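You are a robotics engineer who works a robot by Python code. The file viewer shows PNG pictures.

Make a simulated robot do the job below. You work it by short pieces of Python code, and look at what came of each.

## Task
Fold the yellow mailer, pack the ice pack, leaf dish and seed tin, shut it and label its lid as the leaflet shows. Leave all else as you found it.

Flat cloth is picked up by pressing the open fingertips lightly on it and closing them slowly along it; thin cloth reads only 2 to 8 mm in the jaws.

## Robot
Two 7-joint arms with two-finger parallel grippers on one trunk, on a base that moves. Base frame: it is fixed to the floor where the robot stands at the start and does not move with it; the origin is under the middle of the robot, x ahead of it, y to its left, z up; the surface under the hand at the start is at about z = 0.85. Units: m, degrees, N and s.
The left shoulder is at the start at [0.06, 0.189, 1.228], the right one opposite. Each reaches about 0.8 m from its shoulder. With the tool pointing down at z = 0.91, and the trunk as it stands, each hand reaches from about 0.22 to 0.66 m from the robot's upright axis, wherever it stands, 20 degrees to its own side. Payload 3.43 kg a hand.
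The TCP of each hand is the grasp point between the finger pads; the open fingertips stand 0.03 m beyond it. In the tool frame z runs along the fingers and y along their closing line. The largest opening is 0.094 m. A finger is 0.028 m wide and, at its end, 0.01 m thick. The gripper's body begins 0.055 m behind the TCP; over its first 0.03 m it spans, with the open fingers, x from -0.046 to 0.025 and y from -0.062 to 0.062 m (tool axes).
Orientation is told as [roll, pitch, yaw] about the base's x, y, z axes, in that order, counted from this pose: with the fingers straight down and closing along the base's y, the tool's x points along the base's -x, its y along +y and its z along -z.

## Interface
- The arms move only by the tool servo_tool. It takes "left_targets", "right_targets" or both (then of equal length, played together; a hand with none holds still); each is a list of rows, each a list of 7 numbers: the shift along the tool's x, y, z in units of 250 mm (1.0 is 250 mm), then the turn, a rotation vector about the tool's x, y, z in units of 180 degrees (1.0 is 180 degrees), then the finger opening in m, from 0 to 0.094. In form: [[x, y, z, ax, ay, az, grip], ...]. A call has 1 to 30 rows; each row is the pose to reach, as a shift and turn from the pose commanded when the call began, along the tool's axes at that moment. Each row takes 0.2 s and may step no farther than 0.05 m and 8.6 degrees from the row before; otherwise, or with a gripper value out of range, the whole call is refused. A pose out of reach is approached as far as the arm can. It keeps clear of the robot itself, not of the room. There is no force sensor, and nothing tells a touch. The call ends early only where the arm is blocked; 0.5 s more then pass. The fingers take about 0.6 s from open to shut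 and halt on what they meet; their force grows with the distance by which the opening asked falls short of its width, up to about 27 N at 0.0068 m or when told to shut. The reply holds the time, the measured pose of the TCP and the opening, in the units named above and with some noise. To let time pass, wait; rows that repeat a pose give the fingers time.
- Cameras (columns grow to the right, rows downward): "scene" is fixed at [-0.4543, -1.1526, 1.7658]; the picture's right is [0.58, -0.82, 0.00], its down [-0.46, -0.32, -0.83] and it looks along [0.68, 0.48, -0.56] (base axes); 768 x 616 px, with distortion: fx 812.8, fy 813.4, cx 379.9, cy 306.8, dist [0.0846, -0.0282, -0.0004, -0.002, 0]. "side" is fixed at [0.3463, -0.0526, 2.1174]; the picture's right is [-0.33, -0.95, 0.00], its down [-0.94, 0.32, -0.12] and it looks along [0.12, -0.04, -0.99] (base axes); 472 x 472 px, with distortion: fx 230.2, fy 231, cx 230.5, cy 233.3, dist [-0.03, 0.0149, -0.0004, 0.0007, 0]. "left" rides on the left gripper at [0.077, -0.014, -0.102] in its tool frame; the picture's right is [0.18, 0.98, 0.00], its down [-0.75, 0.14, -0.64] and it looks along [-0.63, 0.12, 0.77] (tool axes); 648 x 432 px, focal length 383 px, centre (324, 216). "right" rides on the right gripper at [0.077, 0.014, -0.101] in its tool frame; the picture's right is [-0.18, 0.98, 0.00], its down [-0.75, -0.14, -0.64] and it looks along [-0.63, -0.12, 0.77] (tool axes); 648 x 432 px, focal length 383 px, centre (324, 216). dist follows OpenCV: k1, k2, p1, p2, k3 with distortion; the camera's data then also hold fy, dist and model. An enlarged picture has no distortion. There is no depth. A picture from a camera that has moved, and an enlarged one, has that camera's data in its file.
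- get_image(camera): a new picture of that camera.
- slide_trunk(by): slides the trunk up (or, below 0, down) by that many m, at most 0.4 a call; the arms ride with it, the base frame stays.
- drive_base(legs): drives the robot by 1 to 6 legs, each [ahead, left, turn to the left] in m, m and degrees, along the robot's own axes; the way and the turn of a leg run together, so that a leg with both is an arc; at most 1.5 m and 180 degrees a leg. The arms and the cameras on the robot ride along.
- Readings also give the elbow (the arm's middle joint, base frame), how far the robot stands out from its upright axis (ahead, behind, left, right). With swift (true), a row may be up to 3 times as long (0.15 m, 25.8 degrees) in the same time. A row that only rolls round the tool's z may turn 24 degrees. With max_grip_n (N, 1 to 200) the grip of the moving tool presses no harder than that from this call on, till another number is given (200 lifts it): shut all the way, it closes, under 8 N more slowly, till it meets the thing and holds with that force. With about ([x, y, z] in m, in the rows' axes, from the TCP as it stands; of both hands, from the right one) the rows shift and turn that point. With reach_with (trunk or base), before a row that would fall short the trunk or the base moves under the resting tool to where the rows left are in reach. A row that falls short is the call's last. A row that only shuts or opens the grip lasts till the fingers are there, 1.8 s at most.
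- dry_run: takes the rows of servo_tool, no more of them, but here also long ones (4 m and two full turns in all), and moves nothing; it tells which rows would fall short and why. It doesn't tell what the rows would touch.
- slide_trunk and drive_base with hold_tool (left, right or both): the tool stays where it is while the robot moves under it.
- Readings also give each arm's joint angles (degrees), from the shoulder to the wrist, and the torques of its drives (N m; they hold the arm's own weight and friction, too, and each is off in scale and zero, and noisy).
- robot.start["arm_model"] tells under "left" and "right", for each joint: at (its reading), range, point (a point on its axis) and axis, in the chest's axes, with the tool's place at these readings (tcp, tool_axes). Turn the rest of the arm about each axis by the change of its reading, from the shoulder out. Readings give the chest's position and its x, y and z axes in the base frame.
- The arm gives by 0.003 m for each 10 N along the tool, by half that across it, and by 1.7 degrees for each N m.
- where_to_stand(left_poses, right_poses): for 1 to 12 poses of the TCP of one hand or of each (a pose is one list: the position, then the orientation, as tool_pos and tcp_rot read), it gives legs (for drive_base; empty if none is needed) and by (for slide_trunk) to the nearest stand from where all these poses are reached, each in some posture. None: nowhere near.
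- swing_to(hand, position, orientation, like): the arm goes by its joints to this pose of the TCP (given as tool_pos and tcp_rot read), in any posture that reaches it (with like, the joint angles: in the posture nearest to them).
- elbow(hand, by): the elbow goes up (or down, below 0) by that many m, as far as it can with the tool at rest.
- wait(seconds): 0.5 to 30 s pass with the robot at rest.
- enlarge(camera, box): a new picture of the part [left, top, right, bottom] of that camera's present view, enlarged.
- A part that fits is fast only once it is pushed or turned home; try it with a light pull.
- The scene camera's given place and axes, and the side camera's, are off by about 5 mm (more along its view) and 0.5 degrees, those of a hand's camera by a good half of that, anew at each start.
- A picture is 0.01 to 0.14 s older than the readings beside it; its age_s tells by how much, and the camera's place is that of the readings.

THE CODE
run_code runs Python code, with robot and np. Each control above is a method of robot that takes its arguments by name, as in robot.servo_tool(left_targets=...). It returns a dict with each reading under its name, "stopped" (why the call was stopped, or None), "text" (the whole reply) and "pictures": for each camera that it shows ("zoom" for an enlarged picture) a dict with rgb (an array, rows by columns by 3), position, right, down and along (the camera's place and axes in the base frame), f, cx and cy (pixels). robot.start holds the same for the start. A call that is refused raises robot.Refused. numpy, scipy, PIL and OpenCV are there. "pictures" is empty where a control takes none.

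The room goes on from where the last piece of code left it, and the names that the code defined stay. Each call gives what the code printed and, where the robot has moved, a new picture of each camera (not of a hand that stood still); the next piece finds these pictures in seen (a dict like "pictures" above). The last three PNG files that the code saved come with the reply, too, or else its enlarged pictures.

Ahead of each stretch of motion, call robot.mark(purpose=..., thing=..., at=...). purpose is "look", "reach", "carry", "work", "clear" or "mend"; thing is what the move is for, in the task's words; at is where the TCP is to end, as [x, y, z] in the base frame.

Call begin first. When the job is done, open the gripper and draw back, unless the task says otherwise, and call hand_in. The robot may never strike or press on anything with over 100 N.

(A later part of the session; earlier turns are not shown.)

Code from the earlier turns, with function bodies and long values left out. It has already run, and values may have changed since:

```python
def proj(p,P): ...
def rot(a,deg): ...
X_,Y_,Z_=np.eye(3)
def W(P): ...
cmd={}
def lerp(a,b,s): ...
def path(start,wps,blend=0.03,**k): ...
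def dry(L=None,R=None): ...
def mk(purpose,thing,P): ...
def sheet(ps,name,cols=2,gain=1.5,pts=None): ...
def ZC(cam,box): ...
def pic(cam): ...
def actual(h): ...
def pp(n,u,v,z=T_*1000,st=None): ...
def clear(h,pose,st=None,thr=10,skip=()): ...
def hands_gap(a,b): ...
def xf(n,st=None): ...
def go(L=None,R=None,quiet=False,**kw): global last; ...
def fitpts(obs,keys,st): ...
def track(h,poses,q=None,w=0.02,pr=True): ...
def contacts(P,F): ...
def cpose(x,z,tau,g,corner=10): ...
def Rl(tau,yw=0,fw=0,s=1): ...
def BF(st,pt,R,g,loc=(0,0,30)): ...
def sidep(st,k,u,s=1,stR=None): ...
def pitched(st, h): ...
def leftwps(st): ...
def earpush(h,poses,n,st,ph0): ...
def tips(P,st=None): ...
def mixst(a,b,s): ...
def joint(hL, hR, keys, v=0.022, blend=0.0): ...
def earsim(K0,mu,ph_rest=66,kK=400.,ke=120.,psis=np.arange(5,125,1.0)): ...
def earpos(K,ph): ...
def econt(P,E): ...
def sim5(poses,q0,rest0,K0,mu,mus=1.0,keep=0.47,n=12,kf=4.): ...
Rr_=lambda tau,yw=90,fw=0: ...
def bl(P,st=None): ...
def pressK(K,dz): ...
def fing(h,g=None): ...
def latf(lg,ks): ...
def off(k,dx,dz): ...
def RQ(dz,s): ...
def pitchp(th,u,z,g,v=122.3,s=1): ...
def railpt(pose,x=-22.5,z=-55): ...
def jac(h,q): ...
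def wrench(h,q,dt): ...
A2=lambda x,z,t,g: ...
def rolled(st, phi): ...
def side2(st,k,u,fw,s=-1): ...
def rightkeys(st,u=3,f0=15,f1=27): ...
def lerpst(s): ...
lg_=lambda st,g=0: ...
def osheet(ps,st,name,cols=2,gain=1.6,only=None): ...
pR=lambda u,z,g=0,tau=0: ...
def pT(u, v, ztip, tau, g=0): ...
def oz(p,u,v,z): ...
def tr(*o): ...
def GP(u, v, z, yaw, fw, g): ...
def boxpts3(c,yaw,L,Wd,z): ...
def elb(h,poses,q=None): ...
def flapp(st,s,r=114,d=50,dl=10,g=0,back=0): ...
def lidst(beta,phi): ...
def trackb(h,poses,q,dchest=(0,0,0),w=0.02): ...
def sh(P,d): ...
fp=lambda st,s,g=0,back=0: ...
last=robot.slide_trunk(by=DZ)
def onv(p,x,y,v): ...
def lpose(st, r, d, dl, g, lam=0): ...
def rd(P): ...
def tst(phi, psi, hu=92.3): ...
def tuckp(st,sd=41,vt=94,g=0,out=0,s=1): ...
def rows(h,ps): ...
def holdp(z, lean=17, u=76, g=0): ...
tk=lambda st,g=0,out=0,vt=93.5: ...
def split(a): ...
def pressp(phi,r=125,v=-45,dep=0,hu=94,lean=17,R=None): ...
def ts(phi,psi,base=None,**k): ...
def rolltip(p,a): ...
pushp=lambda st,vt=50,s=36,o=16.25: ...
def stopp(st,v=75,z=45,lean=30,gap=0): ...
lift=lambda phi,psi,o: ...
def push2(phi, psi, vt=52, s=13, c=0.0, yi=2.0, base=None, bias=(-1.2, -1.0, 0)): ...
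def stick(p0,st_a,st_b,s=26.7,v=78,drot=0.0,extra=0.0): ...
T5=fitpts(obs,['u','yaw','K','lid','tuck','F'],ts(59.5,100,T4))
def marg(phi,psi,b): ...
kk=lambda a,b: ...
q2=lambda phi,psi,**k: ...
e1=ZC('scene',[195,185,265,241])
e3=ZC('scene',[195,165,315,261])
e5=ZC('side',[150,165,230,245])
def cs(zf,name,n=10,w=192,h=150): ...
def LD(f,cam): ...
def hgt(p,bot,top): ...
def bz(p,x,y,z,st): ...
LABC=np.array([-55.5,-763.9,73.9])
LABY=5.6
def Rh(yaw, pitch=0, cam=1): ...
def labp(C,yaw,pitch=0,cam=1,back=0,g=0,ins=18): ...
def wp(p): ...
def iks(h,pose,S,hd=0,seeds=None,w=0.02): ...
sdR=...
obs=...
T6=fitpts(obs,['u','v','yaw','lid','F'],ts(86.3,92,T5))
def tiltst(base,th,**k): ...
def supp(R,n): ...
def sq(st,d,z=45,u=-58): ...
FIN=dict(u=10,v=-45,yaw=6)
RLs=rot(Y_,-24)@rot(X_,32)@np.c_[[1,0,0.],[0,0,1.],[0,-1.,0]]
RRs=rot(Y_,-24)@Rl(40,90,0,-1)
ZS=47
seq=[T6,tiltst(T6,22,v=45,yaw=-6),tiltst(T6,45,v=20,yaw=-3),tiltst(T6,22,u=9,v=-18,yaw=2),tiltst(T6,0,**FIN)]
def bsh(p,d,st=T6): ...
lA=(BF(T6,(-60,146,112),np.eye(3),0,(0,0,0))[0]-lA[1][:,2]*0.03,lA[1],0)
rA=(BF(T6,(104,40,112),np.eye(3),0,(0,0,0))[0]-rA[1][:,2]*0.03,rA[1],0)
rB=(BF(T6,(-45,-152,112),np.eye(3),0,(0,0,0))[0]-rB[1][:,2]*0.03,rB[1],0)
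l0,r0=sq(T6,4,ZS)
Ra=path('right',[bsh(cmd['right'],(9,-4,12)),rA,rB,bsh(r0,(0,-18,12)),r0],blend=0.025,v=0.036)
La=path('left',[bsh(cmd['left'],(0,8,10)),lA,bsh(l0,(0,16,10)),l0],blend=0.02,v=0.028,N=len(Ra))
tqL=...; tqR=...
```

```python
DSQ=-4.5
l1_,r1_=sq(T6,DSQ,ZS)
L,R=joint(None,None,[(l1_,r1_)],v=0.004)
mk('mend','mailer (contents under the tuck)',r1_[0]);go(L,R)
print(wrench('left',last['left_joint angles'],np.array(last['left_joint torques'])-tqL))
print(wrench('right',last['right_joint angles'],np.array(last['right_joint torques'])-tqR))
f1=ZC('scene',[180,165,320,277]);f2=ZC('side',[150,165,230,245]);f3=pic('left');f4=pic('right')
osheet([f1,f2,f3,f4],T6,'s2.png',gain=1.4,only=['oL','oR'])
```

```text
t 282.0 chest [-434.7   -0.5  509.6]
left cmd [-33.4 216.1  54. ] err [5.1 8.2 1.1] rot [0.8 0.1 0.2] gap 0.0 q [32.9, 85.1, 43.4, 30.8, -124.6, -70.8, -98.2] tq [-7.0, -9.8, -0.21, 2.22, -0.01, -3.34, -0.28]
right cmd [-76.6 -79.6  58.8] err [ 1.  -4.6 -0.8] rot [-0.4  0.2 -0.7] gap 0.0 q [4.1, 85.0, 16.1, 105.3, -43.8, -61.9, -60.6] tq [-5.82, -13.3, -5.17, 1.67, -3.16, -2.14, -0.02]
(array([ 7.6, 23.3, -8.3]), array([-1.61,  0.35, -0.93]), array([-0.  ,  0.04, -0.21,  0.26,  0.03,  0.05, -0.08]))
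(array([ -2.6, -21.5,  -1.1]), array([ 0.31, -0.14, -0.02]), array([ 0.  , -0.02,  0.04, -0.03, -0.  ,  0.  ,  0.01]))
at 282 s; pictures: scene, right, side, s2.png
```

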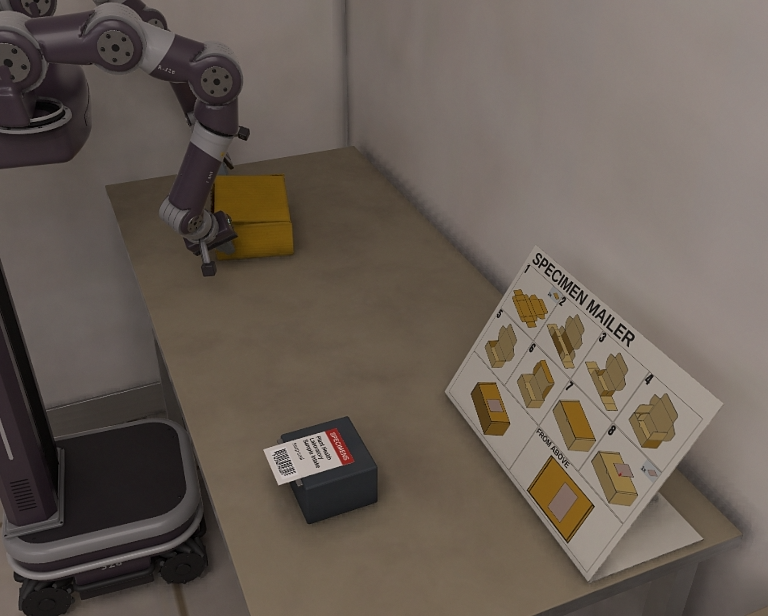

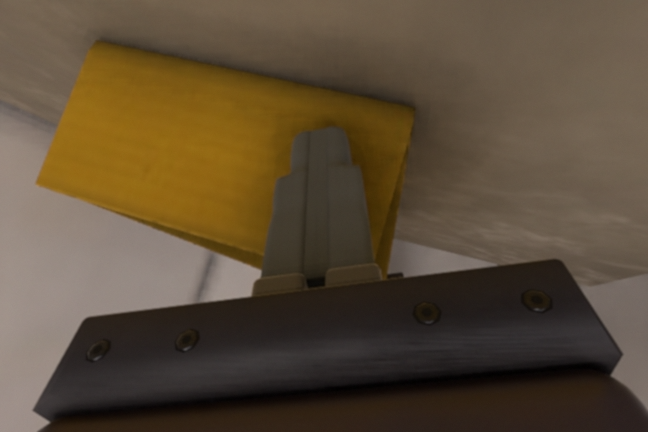

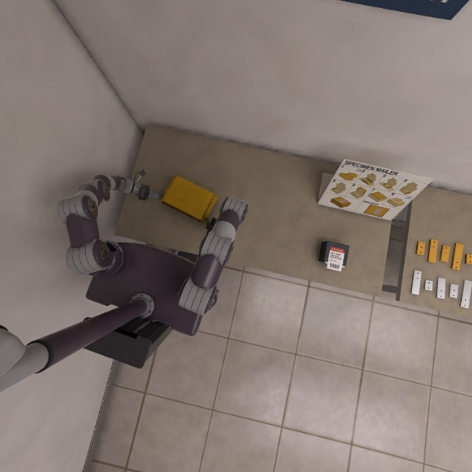

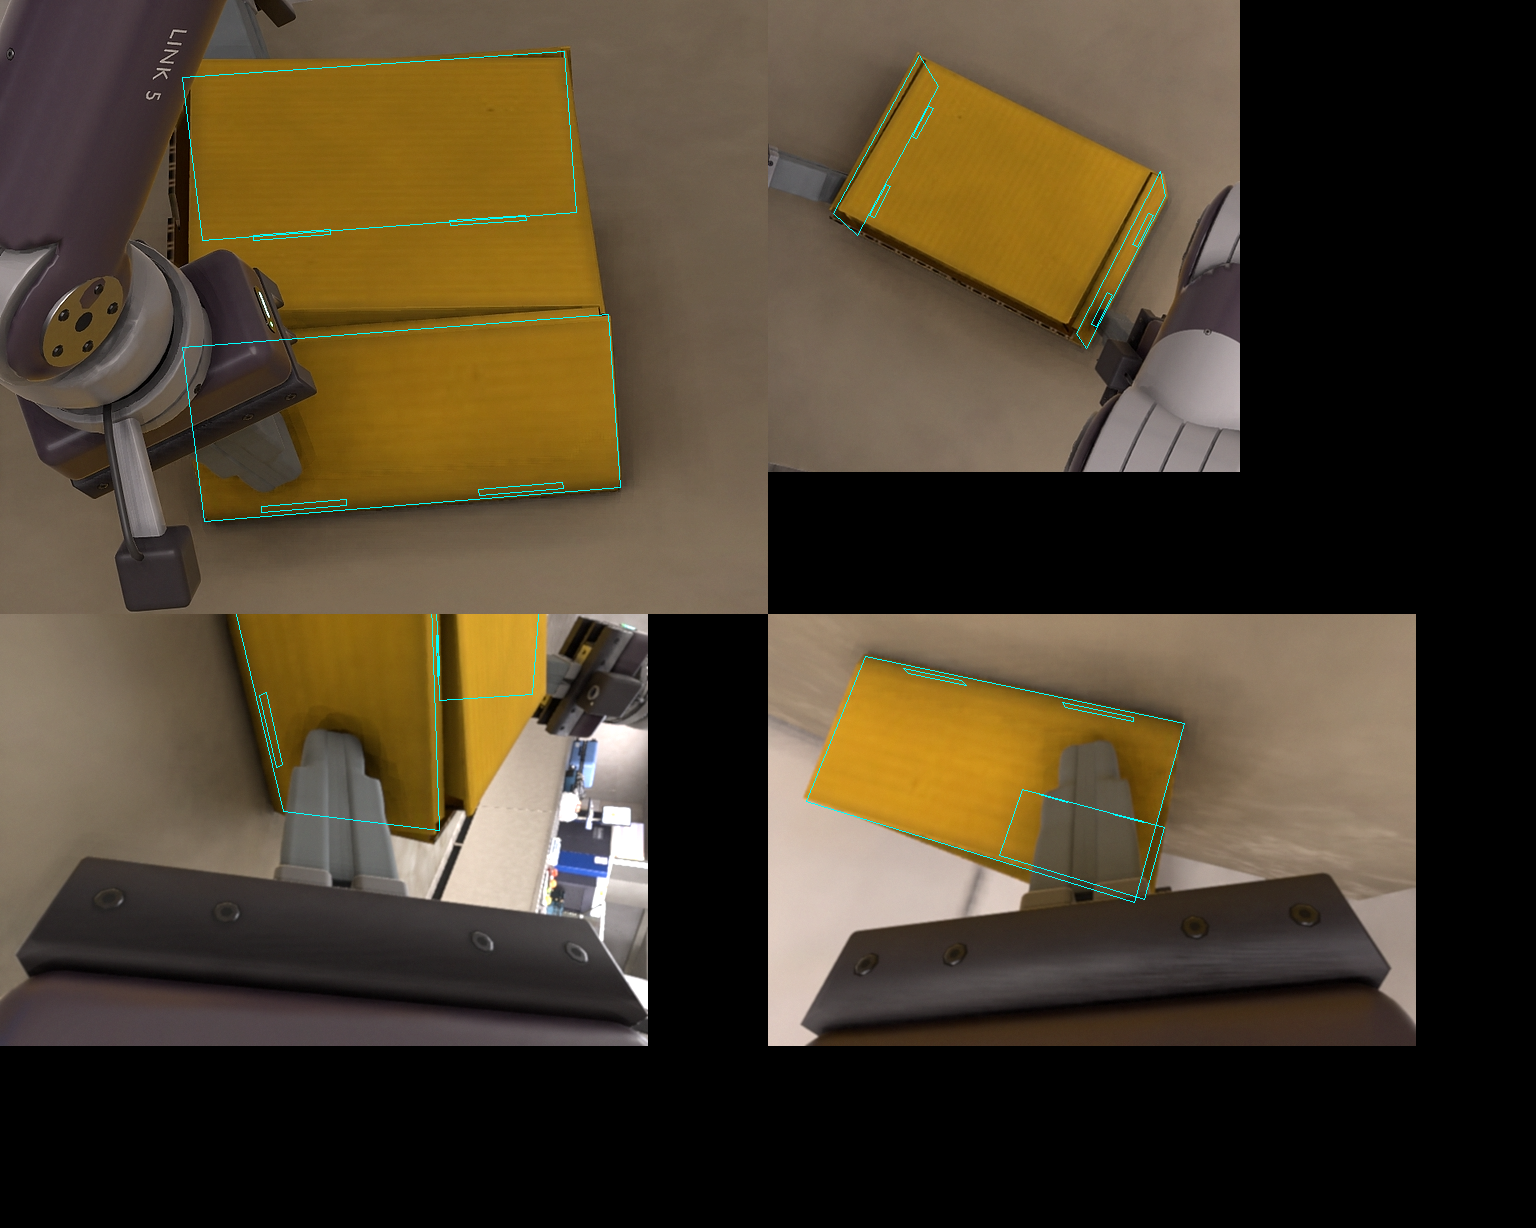

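```python
DSQ=-2.8
def stat(th,f): return tiltst(T6,th,u=T6['u']+(FIN['u']-T6['u'])*f,v=T6['v']+(FIN['v']-T6['v'])*f,yaw=T6['yaw']+(FIN['yaw']-T6['yaw'])*f)
ths=np.array([1.5,5,10,15.5,21,26.5,32,37,41.5,44,45]);fs_=0.35*(ths/45)**2
KS=[sq(stat(t,f),DSQ,ZS) for t,f in zip(ths,fs_)]
L=[k[0] for k in KS];R=[k[1] for k in KS]
track('left',L[::2]);track('right',R[::2])
if dry(L,R):
    mk('mend','mailer (tip the contents back)',R[-1][0]);go(L,R)
    f1=ZC('scene',[180,150,340,278]);f2=ZC('side',[150,160,240,250]);f3=pic('left');f4=pic('right')
    osheet([f1,f2,f3,f4],stat(45,0.35),'s2.png',gain=1.4,only=['oL','oR','lid'])
```

```text
[  32   84   44   32 -125  -71  -97] 0.0
[  30   80   42   35 -128  -71  -86] 0.0
[  26   78   39   37 -131  -73  -71] 0.0
[  23   79   34   37 -133  -77  -55] 0.0
[  20   83   27   34 -134  -82  -41] 0.0
[  19   85   24   33 -134  -84  -36] 0.0
[  4  84  16 106 -45 -61 -58] 0.0
[  5  79  11 108 -54 -51 -45] 0.0
[  7  77   4 108 -76 -41 -18] 0.0
[   8   78   -3  101 -107  -42   18] 0.0
[   9   83   -8   89 -128  -52   45] 0.0
[  10   85  -10   83 -134  -57   53] 0.0
dry 11 rows: every row is in reach
t 284.7 chest [-433.2    0.7  510.1]
left cmd [ 35.  173.1 139.1] err [2.9 6.9 0.9] rot [ 0.5 -0.2 -0.3] gap 0.0 q [19.1, 85.4, 23.7, 33.8, -134.5, -84.1, -36.1] tq [-6.83, -15.52, -6.72, -2.35, 1.88, -2.14, -0.14]
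right cmd [  20.9 -128.9  144. ] err [ 3.6 -5.2 -1.3] rot [-0.5  0.2 -0.1] gap 0.0 q [10.0, 86.1, -11.0, 83.0, -134.6, -57.4, 53.8] tq [-5.46, -15.41, -7.88, -1.29, 1.72, -2.14, 0.05]
at 285 s; pictures: scene, right, left, side, s2.png
```

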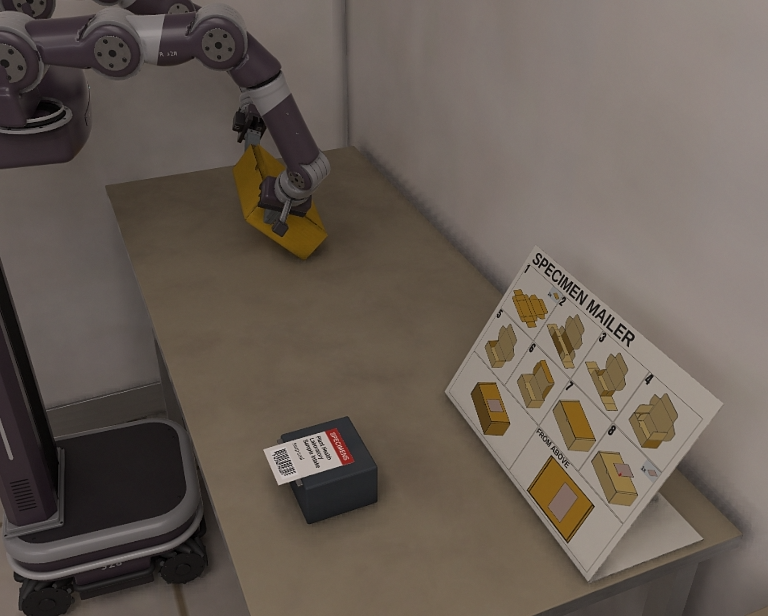

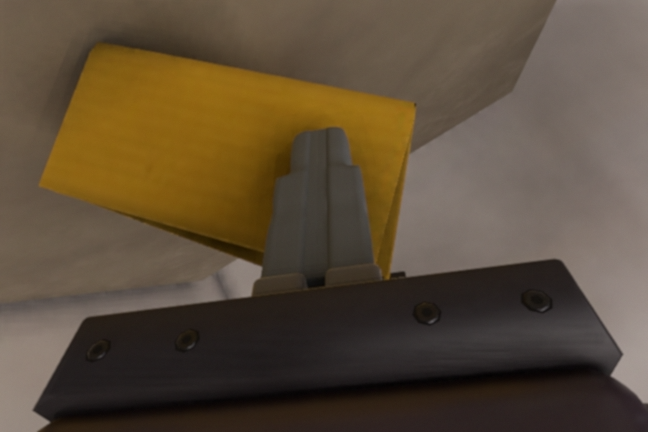

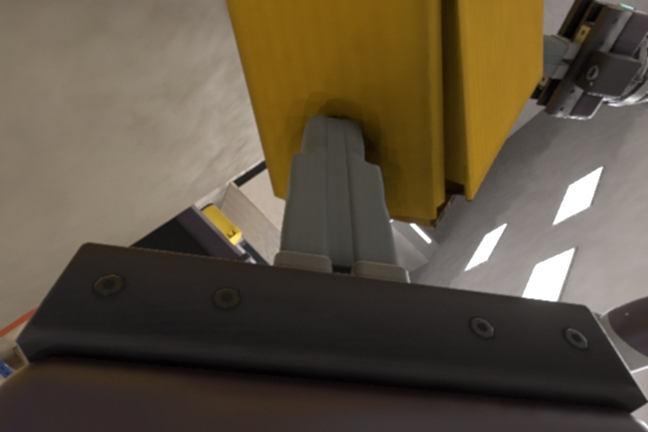

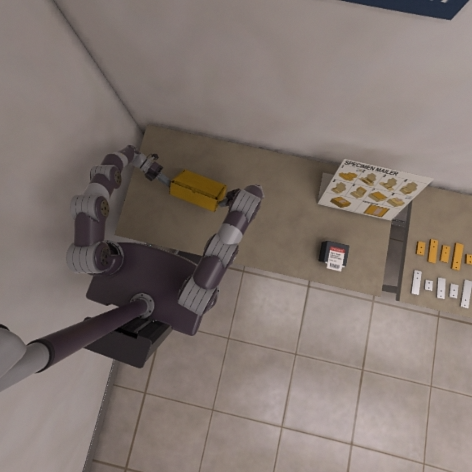

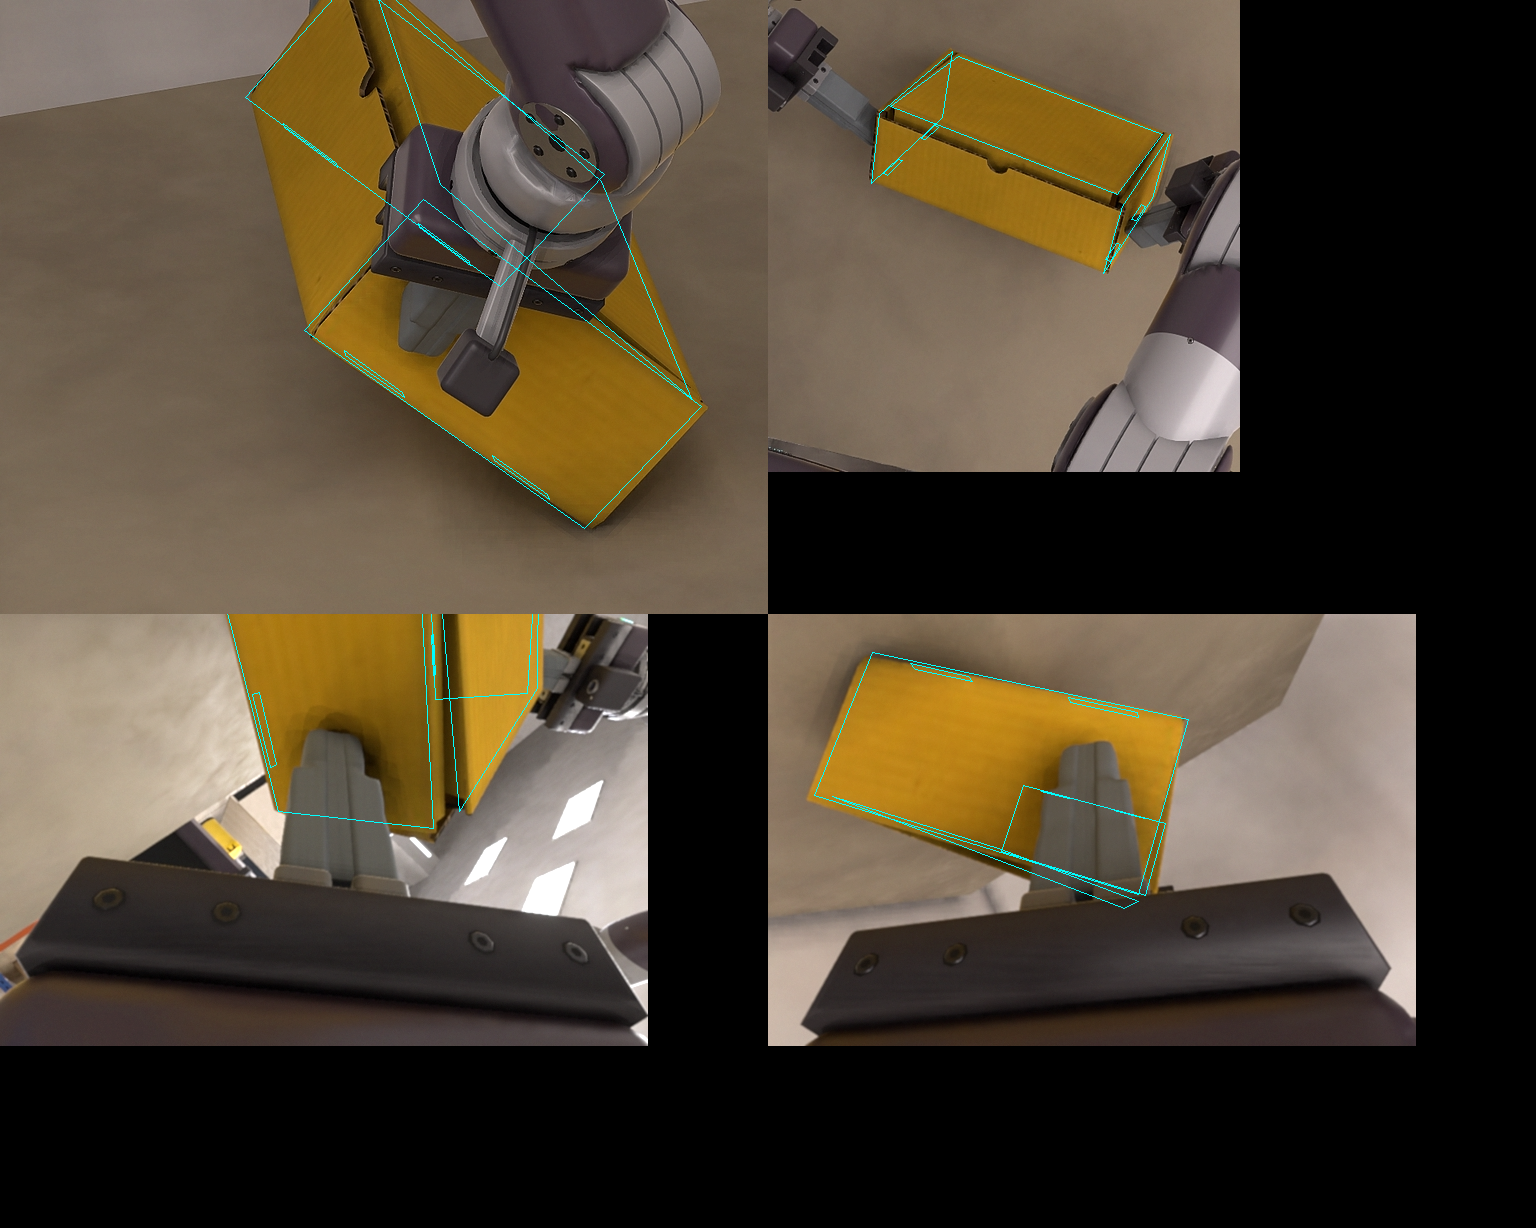

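```python
f1=ZC('side',[165,165,205,205]);f2=ZC('side',[195,178,235,218]);f3=ZC('scene',[225,135,295,191]);f4=ZC('left',[380,120,500,240])
sheet([f1,f2,f3,f4],'s1.png',gain=2.0)
```

```text
at 285 s; pictures: s1.png
```

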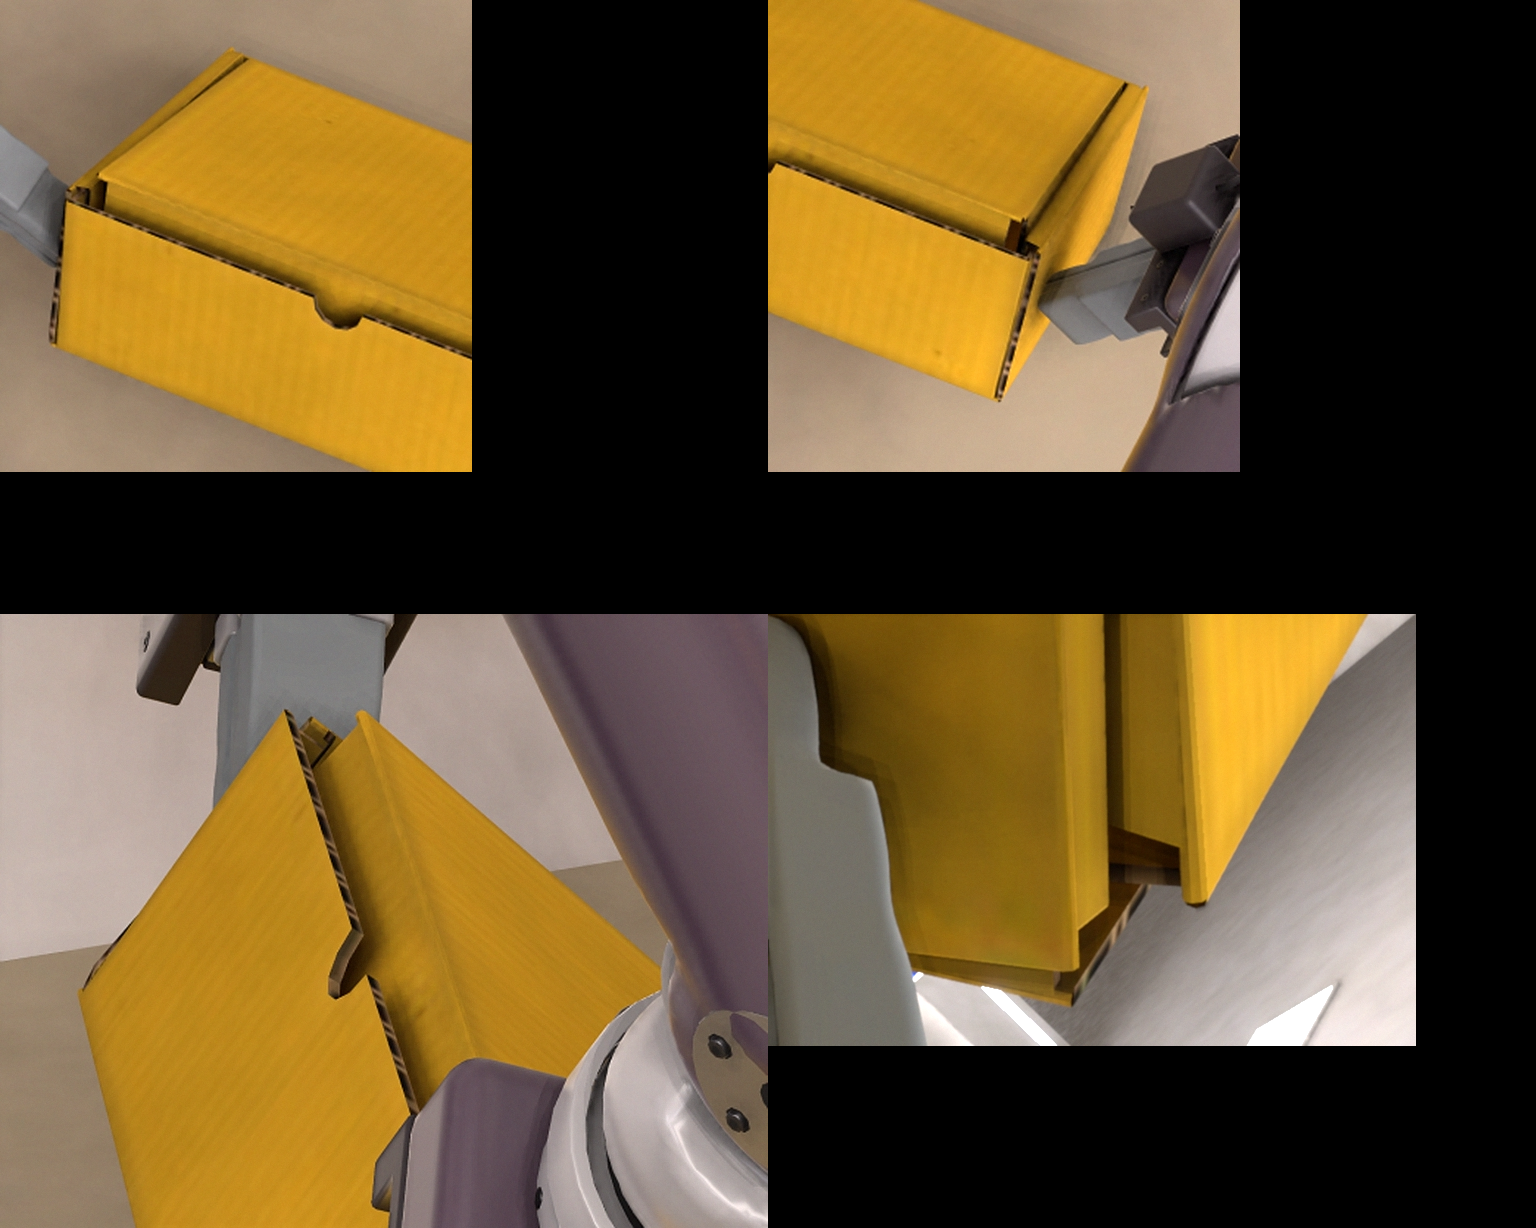

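```python
ths=np.array([43.5,40,35.5,30.5,25.5,20.5,15.5,11,7,3.5,1.2,0]);fs_=np.array([.38,.44,.52,.60,.68,.76,.84,.91,.96,.99,1,1])
KS=[sq(stat(t,f),DSQ,ZS) for t,f in zip(ths,fs_)]
L=[k[0] for k in KS];R=[k[1] for k in KS]
track('left',L[::2]);track('right',R[::2])
if dry(L,R):
    mk('mend','mailer (set down)',R[-1][0]);go(L,R)
    T7=stat(0,1)
    f1=ZC('scene',[190,175,350,303]);f2=ZC('side',[160,165,250,255]);f3=pic('left');f4=pic('right')
    osheet([f1,f2,f3,f4],T7,'s2.png',gain=1.4,only=['oL','oR','lid'])
```

```text
[  19   83   27   36 -133  -81  -39] 0.0
[  19   73   39   44 -127  -72  -54] 0.0
[  19   67   50   48 -116  -64  -72] 0.0
[  18   64   61   48 -104  -60  -91] 0.0
[  17   65   68   45  -93  -60 -107] 0.0
[  17   68   70   41  -88  -61 -116] 0.0
[  10   85  -10   85 -133  -56   50] 0.0
[  13   82   -8   91 -127  -49   34] 0.0
[  16   81   -4   96 -117  -43   12] 0.0
[  21   82    0   97 -106  -41  -11] 0.0
[ 25  85   3  95 -98 -43 -29] 0.0
[ 27  87   4  93 -94 -45 -40] 0.0
dry 12 rows: every row is in reach
t 287.8 chest [-434.2   -0.8  511.1]
left cmd [-66.9  99.3  54. ] err [2.5 4.3 1. ] rot [ 0.6 -0.   0.2] gap 0.0 q [18.2, 68.1, 71.5, 39.7, -88.1, -60.5, -117.3] tq [-5.38, -11.33, -2.25, 0.3, -0.89, -2.84, -0.2]
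right cmd [ -37.4 -201.5   58.8] err [ 4.2 -6.3  0.5] rot [-0.6  0.  -0.6] gap 0.0 q [28.1, 87.5, 4.8, 92.7, -92.2, -44.6, -42.1] tq [-4.5, -10.48, -2.64, 4.58, -1.7, -2.43, 0.05]
at 288 s; pictures: scene, right, left, side, s2.png
```

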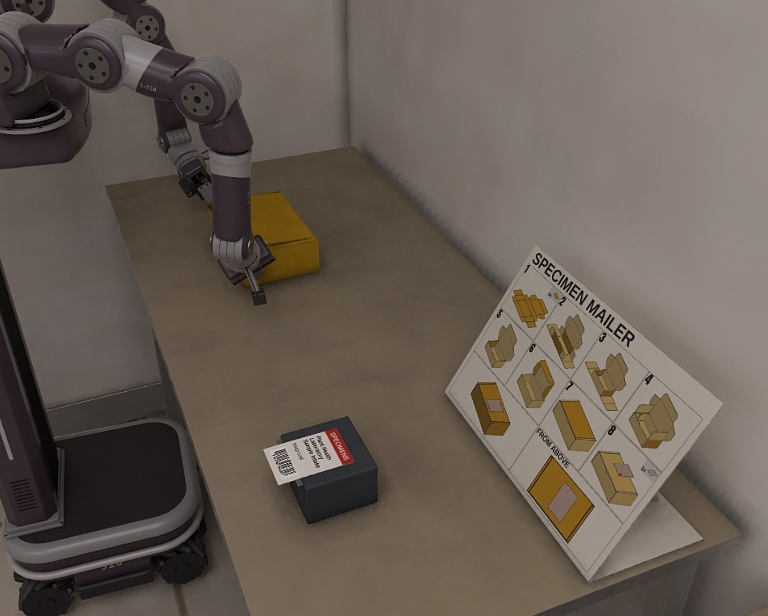

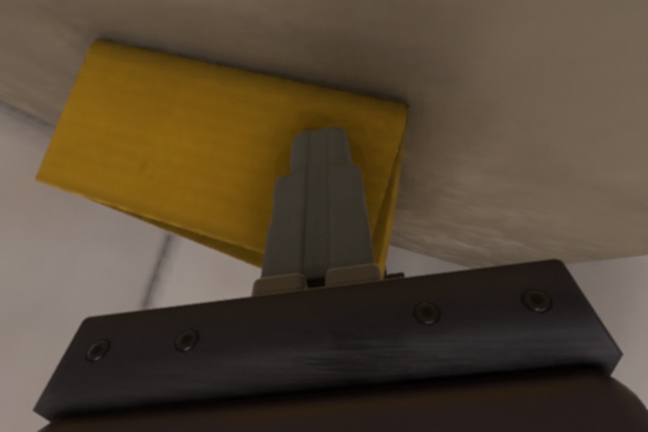

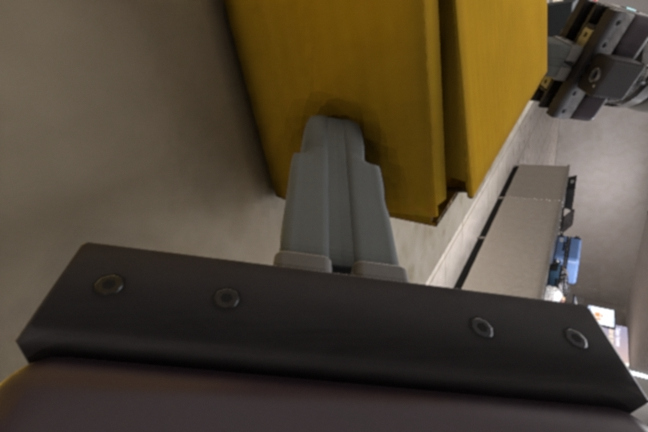

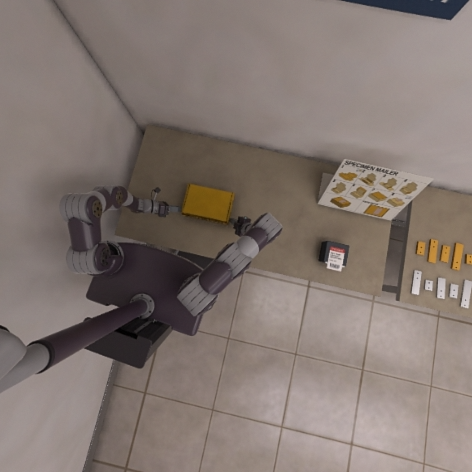

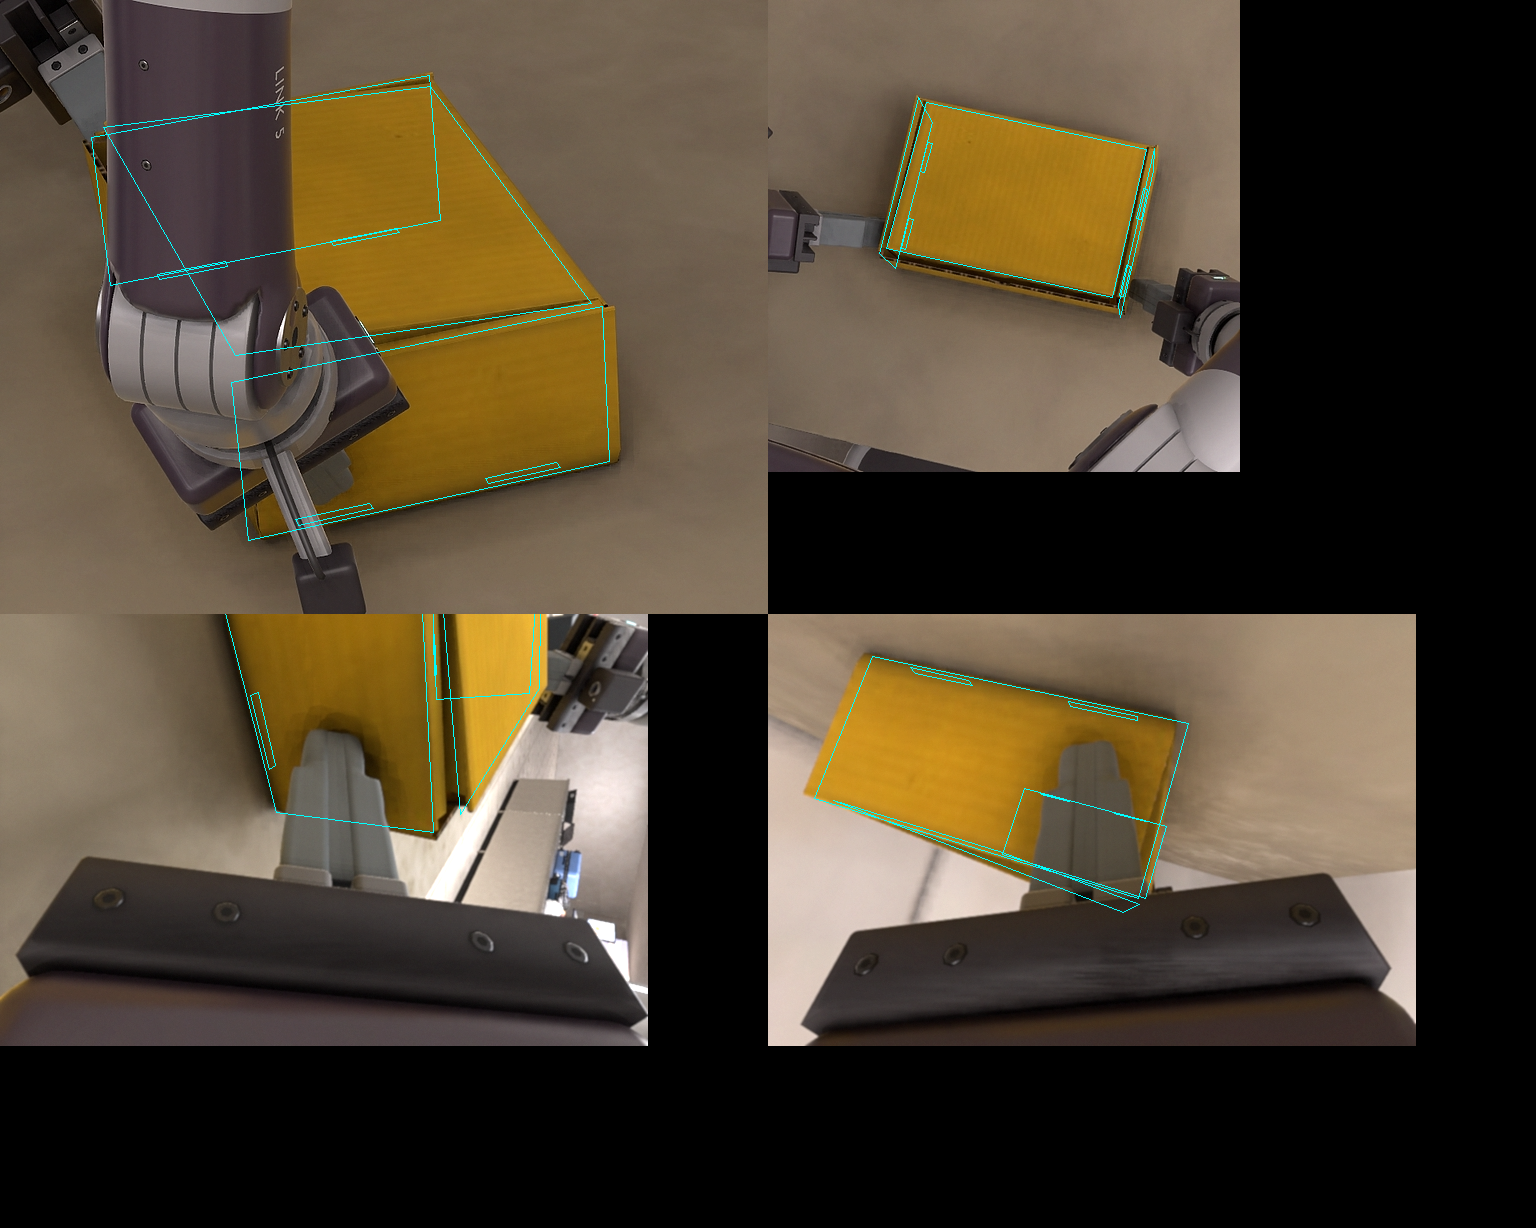

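```python
T7=dict(stat(0,1));T7.update(u=13.5,v=-45.5,yaw=6.4)
q3=lambda phi,**k:push2(phi,0,vt=52,base=T7,bias=(0,0,0),**{**dict(s=-20,yi=32),**k})
l0,r0=cmd['left'],cmd['right']
la=bsh(l0,(0,9,0),T7);ra=bsh(r0,(0,-12,0),T7)
lb=lerp(la,q3(86),0.5);lb=(BF(T7,(-58,144,110),np.eye(3),0,(0,0,0))[0]-lb[1][:,2]*0.03,lb[1],0)
L1,R1=joint(None,None,[(la,ra)],v=0.006)
L2=path(la,[bsh(la,(0,8,8),T7),lb,q3(86,c=14),q3(86,c=2)],blend=0.018,v=0.028)
for p in L2: print(tips([p],T7),clear('left',p,T7,8))
track('left',L2[::2]+[q3(91)])
if dry(L1+L2,R1):
    mk('reach','mailer lid',L2[-1][0]);go(L1+L2,R1)
    tq0=np.array(last['left_joint torques'])
    mk('work','mailer lid',q3(88.5)[0]);go(path('left',[q3(88.5)],v=0.004))
    print(wrench('left',last['left_joint angles'],np.array(last['left_joint torques'])-tq0))
    f1=ZC('scene',[190,175,350,303]);f2=ZC('side',[160,165,250,255]);f3=pic('left');f4=pic('right')
    osheet([f1,f2,f3,f4],ts(88.5,91,T7),'s2.png',gain=1.4,only=['oL','oR','lid'])
```

```text
[(-58, 144, 54, 0)] []
[(-58, 144, 82, 0)] []
[(-58, 138, 107, 0)] []
[(-58, 110, 110, 0)] []
[(-57, 83, 111, 0)] []
[(-57, 55, 109, 0)] []
[(-58, 52, 100, 0)] ['f-/lid 2', 'f-/tuck 5']
[  21   65   72   42  -92  -61 -115] 0.0
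[ 18  52  70  56 -98 -59 -98] 0.0
[  7  52  67  57 -94 -58 -85] 0.0
[  2  57  63  54 -92 -58 -79] 0.0
[  2  58  66  51 -87 -58 -86] 0.0
dry 11 rows: every row is in reach
t 291.0 chest [-434.1   -1.3  511.1]
left cmd [-51.3  25.2 114.8] err [ 1.6  2.4 -1.1] rot [-0.   0.  -0.2] gap 0.0 q [2.3, 56.4, 63.6, 54.1, -92.3, -58.0, -78.6] tq [-0.01, -13.57, -5.87, -2.3, -0.08, -0.96, -0.21]
right cmd [ -36.1 -213.5   58.8] err [ 1.5  0.3 -1.3] rot [-0.1  0.2 -0.4] gap 0.0 q [29.2, 88.1, 4.3, 91.8, -94.8, -45.0, -40.3] tq [0.55, -14.61, -6.1, 0.25, -0.24, -0.73, 0.02]
t 292.0 chest [-434.5   -1.3  511.1]
left cmd [-52.8  25.  106.8] err [ 3.   0.8 -0.8] rot [-0.   0.4 -0.2] gap 0.0 q [2.0, 57.7, 64.2, 52.6, -90.7, -57.9, -81.4] tq [-0.05, -12.27, -5.66, -2.2, -0.06, -0.51, -0.19]
(array([-1.9,  0.1,  5.4]), array([ 0.47, -0.25,  0.29]), array([-0.  ,  0.06, -0.15,  0.16,  0.04,  0.  , -0.07]))
at 292 s; pictures: scene, right, left, side, s2.png
```

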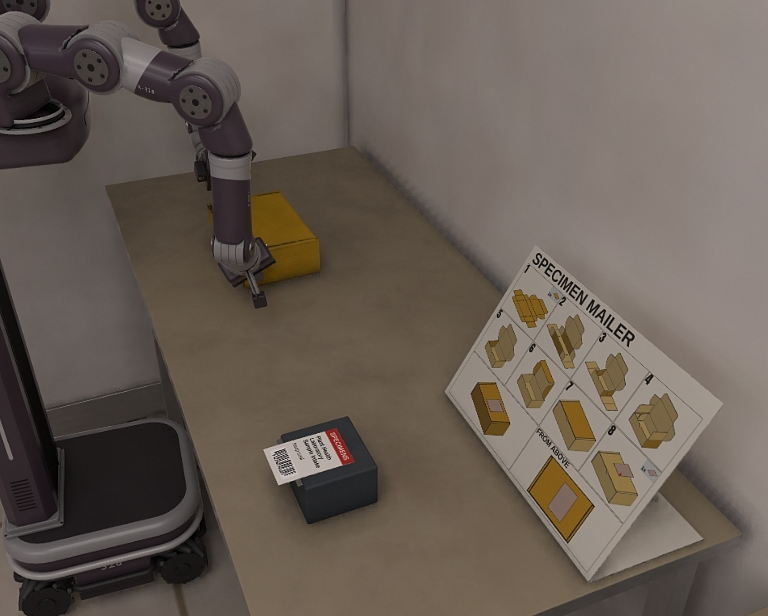

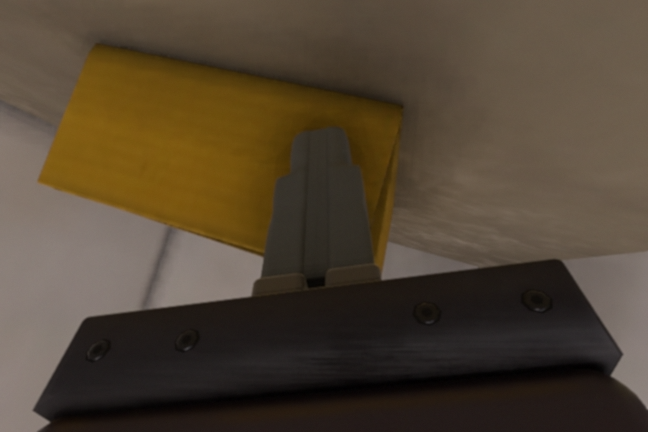

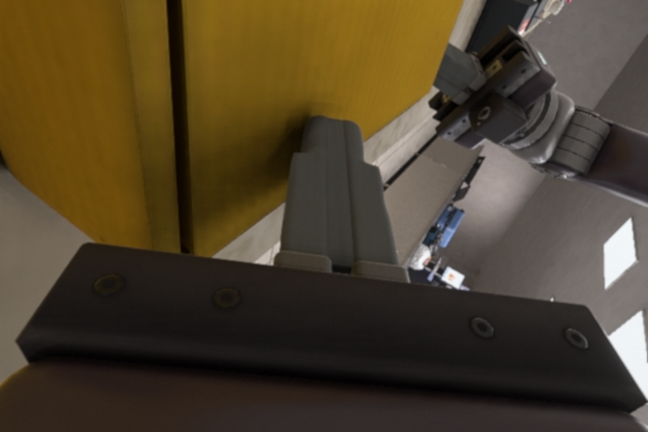

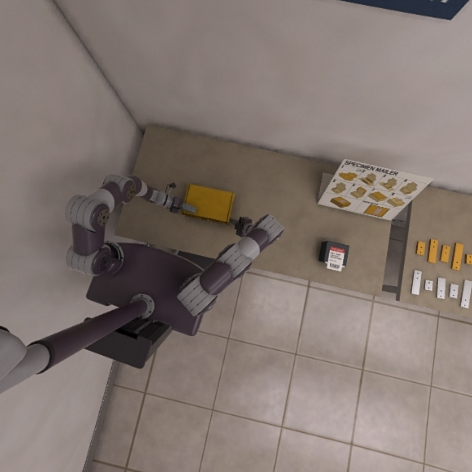

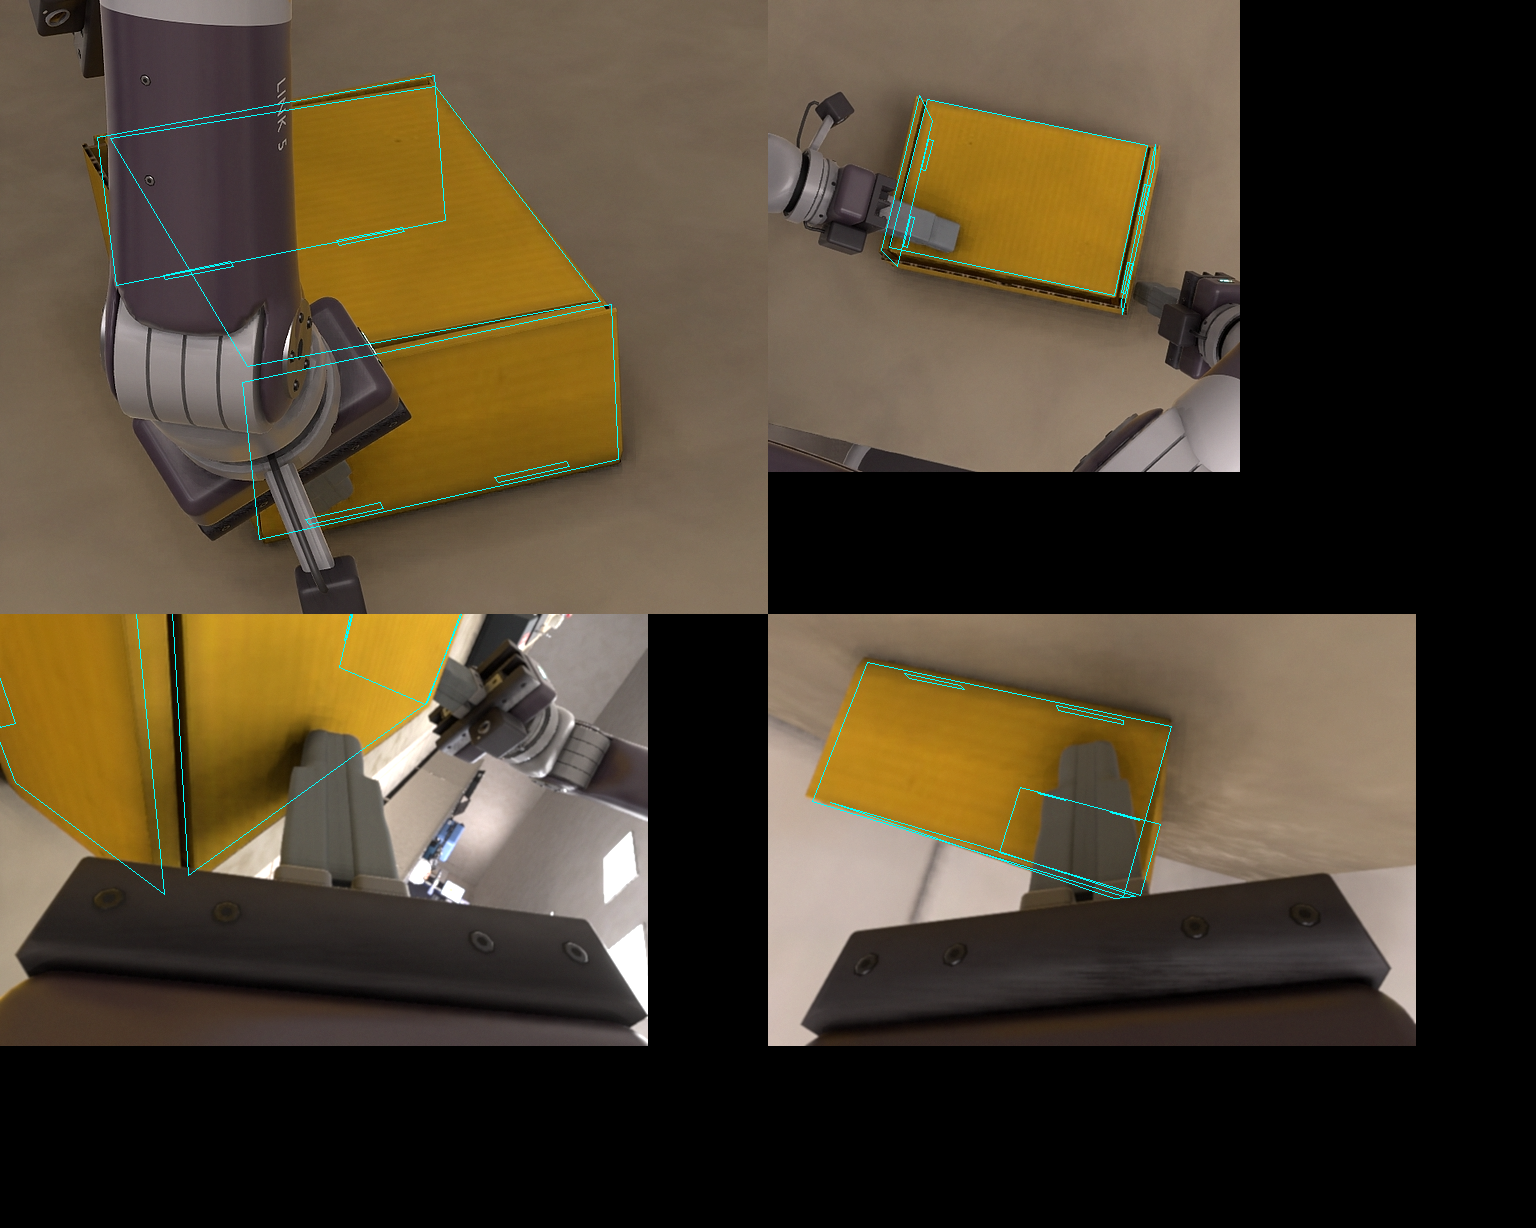

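```python
mk('work','mailer lid',q3(90.3)[0]);go(path('left',[q3(90.3)],v=0.003))
print(wrench('left',last['left_joint angles'],np.array(last['left_joint torques'])-tq0))
f1=ZC('scene',[255,215,335,279]);f2=ZC('side',[175,175,245,245]);f3=pic('left');f4=pic('right')
osheet([f1,f2,f3,f4],ts(90.3,90,T7),'s2.png',gain=1.4,only=['lid'])
```

```text
t 292.9 chest [-434.5   -1.3  511.1]
left cmd [-53.6  24.9 102.5] err [ 2.7  0.4 -0.4] rot [-0.   0.2 -0.3] gap 0.0 q [2.0, 58.3, 65.1, 51.6, -89.0, -57.9, -84.4] tq [0.0, -12.43, -5.68, -2.47, -0.01, -0.49, -0.25]
(array([-1.8,  0.2,  5.6]), array([ 0.48, -0.04,  0.2 ]), array([-0.  ,  0.01, -0.03,  0.03,  0.01, -0.  , -0.02]))
at 293 s; pictures: scene, left, side, s2.png
```

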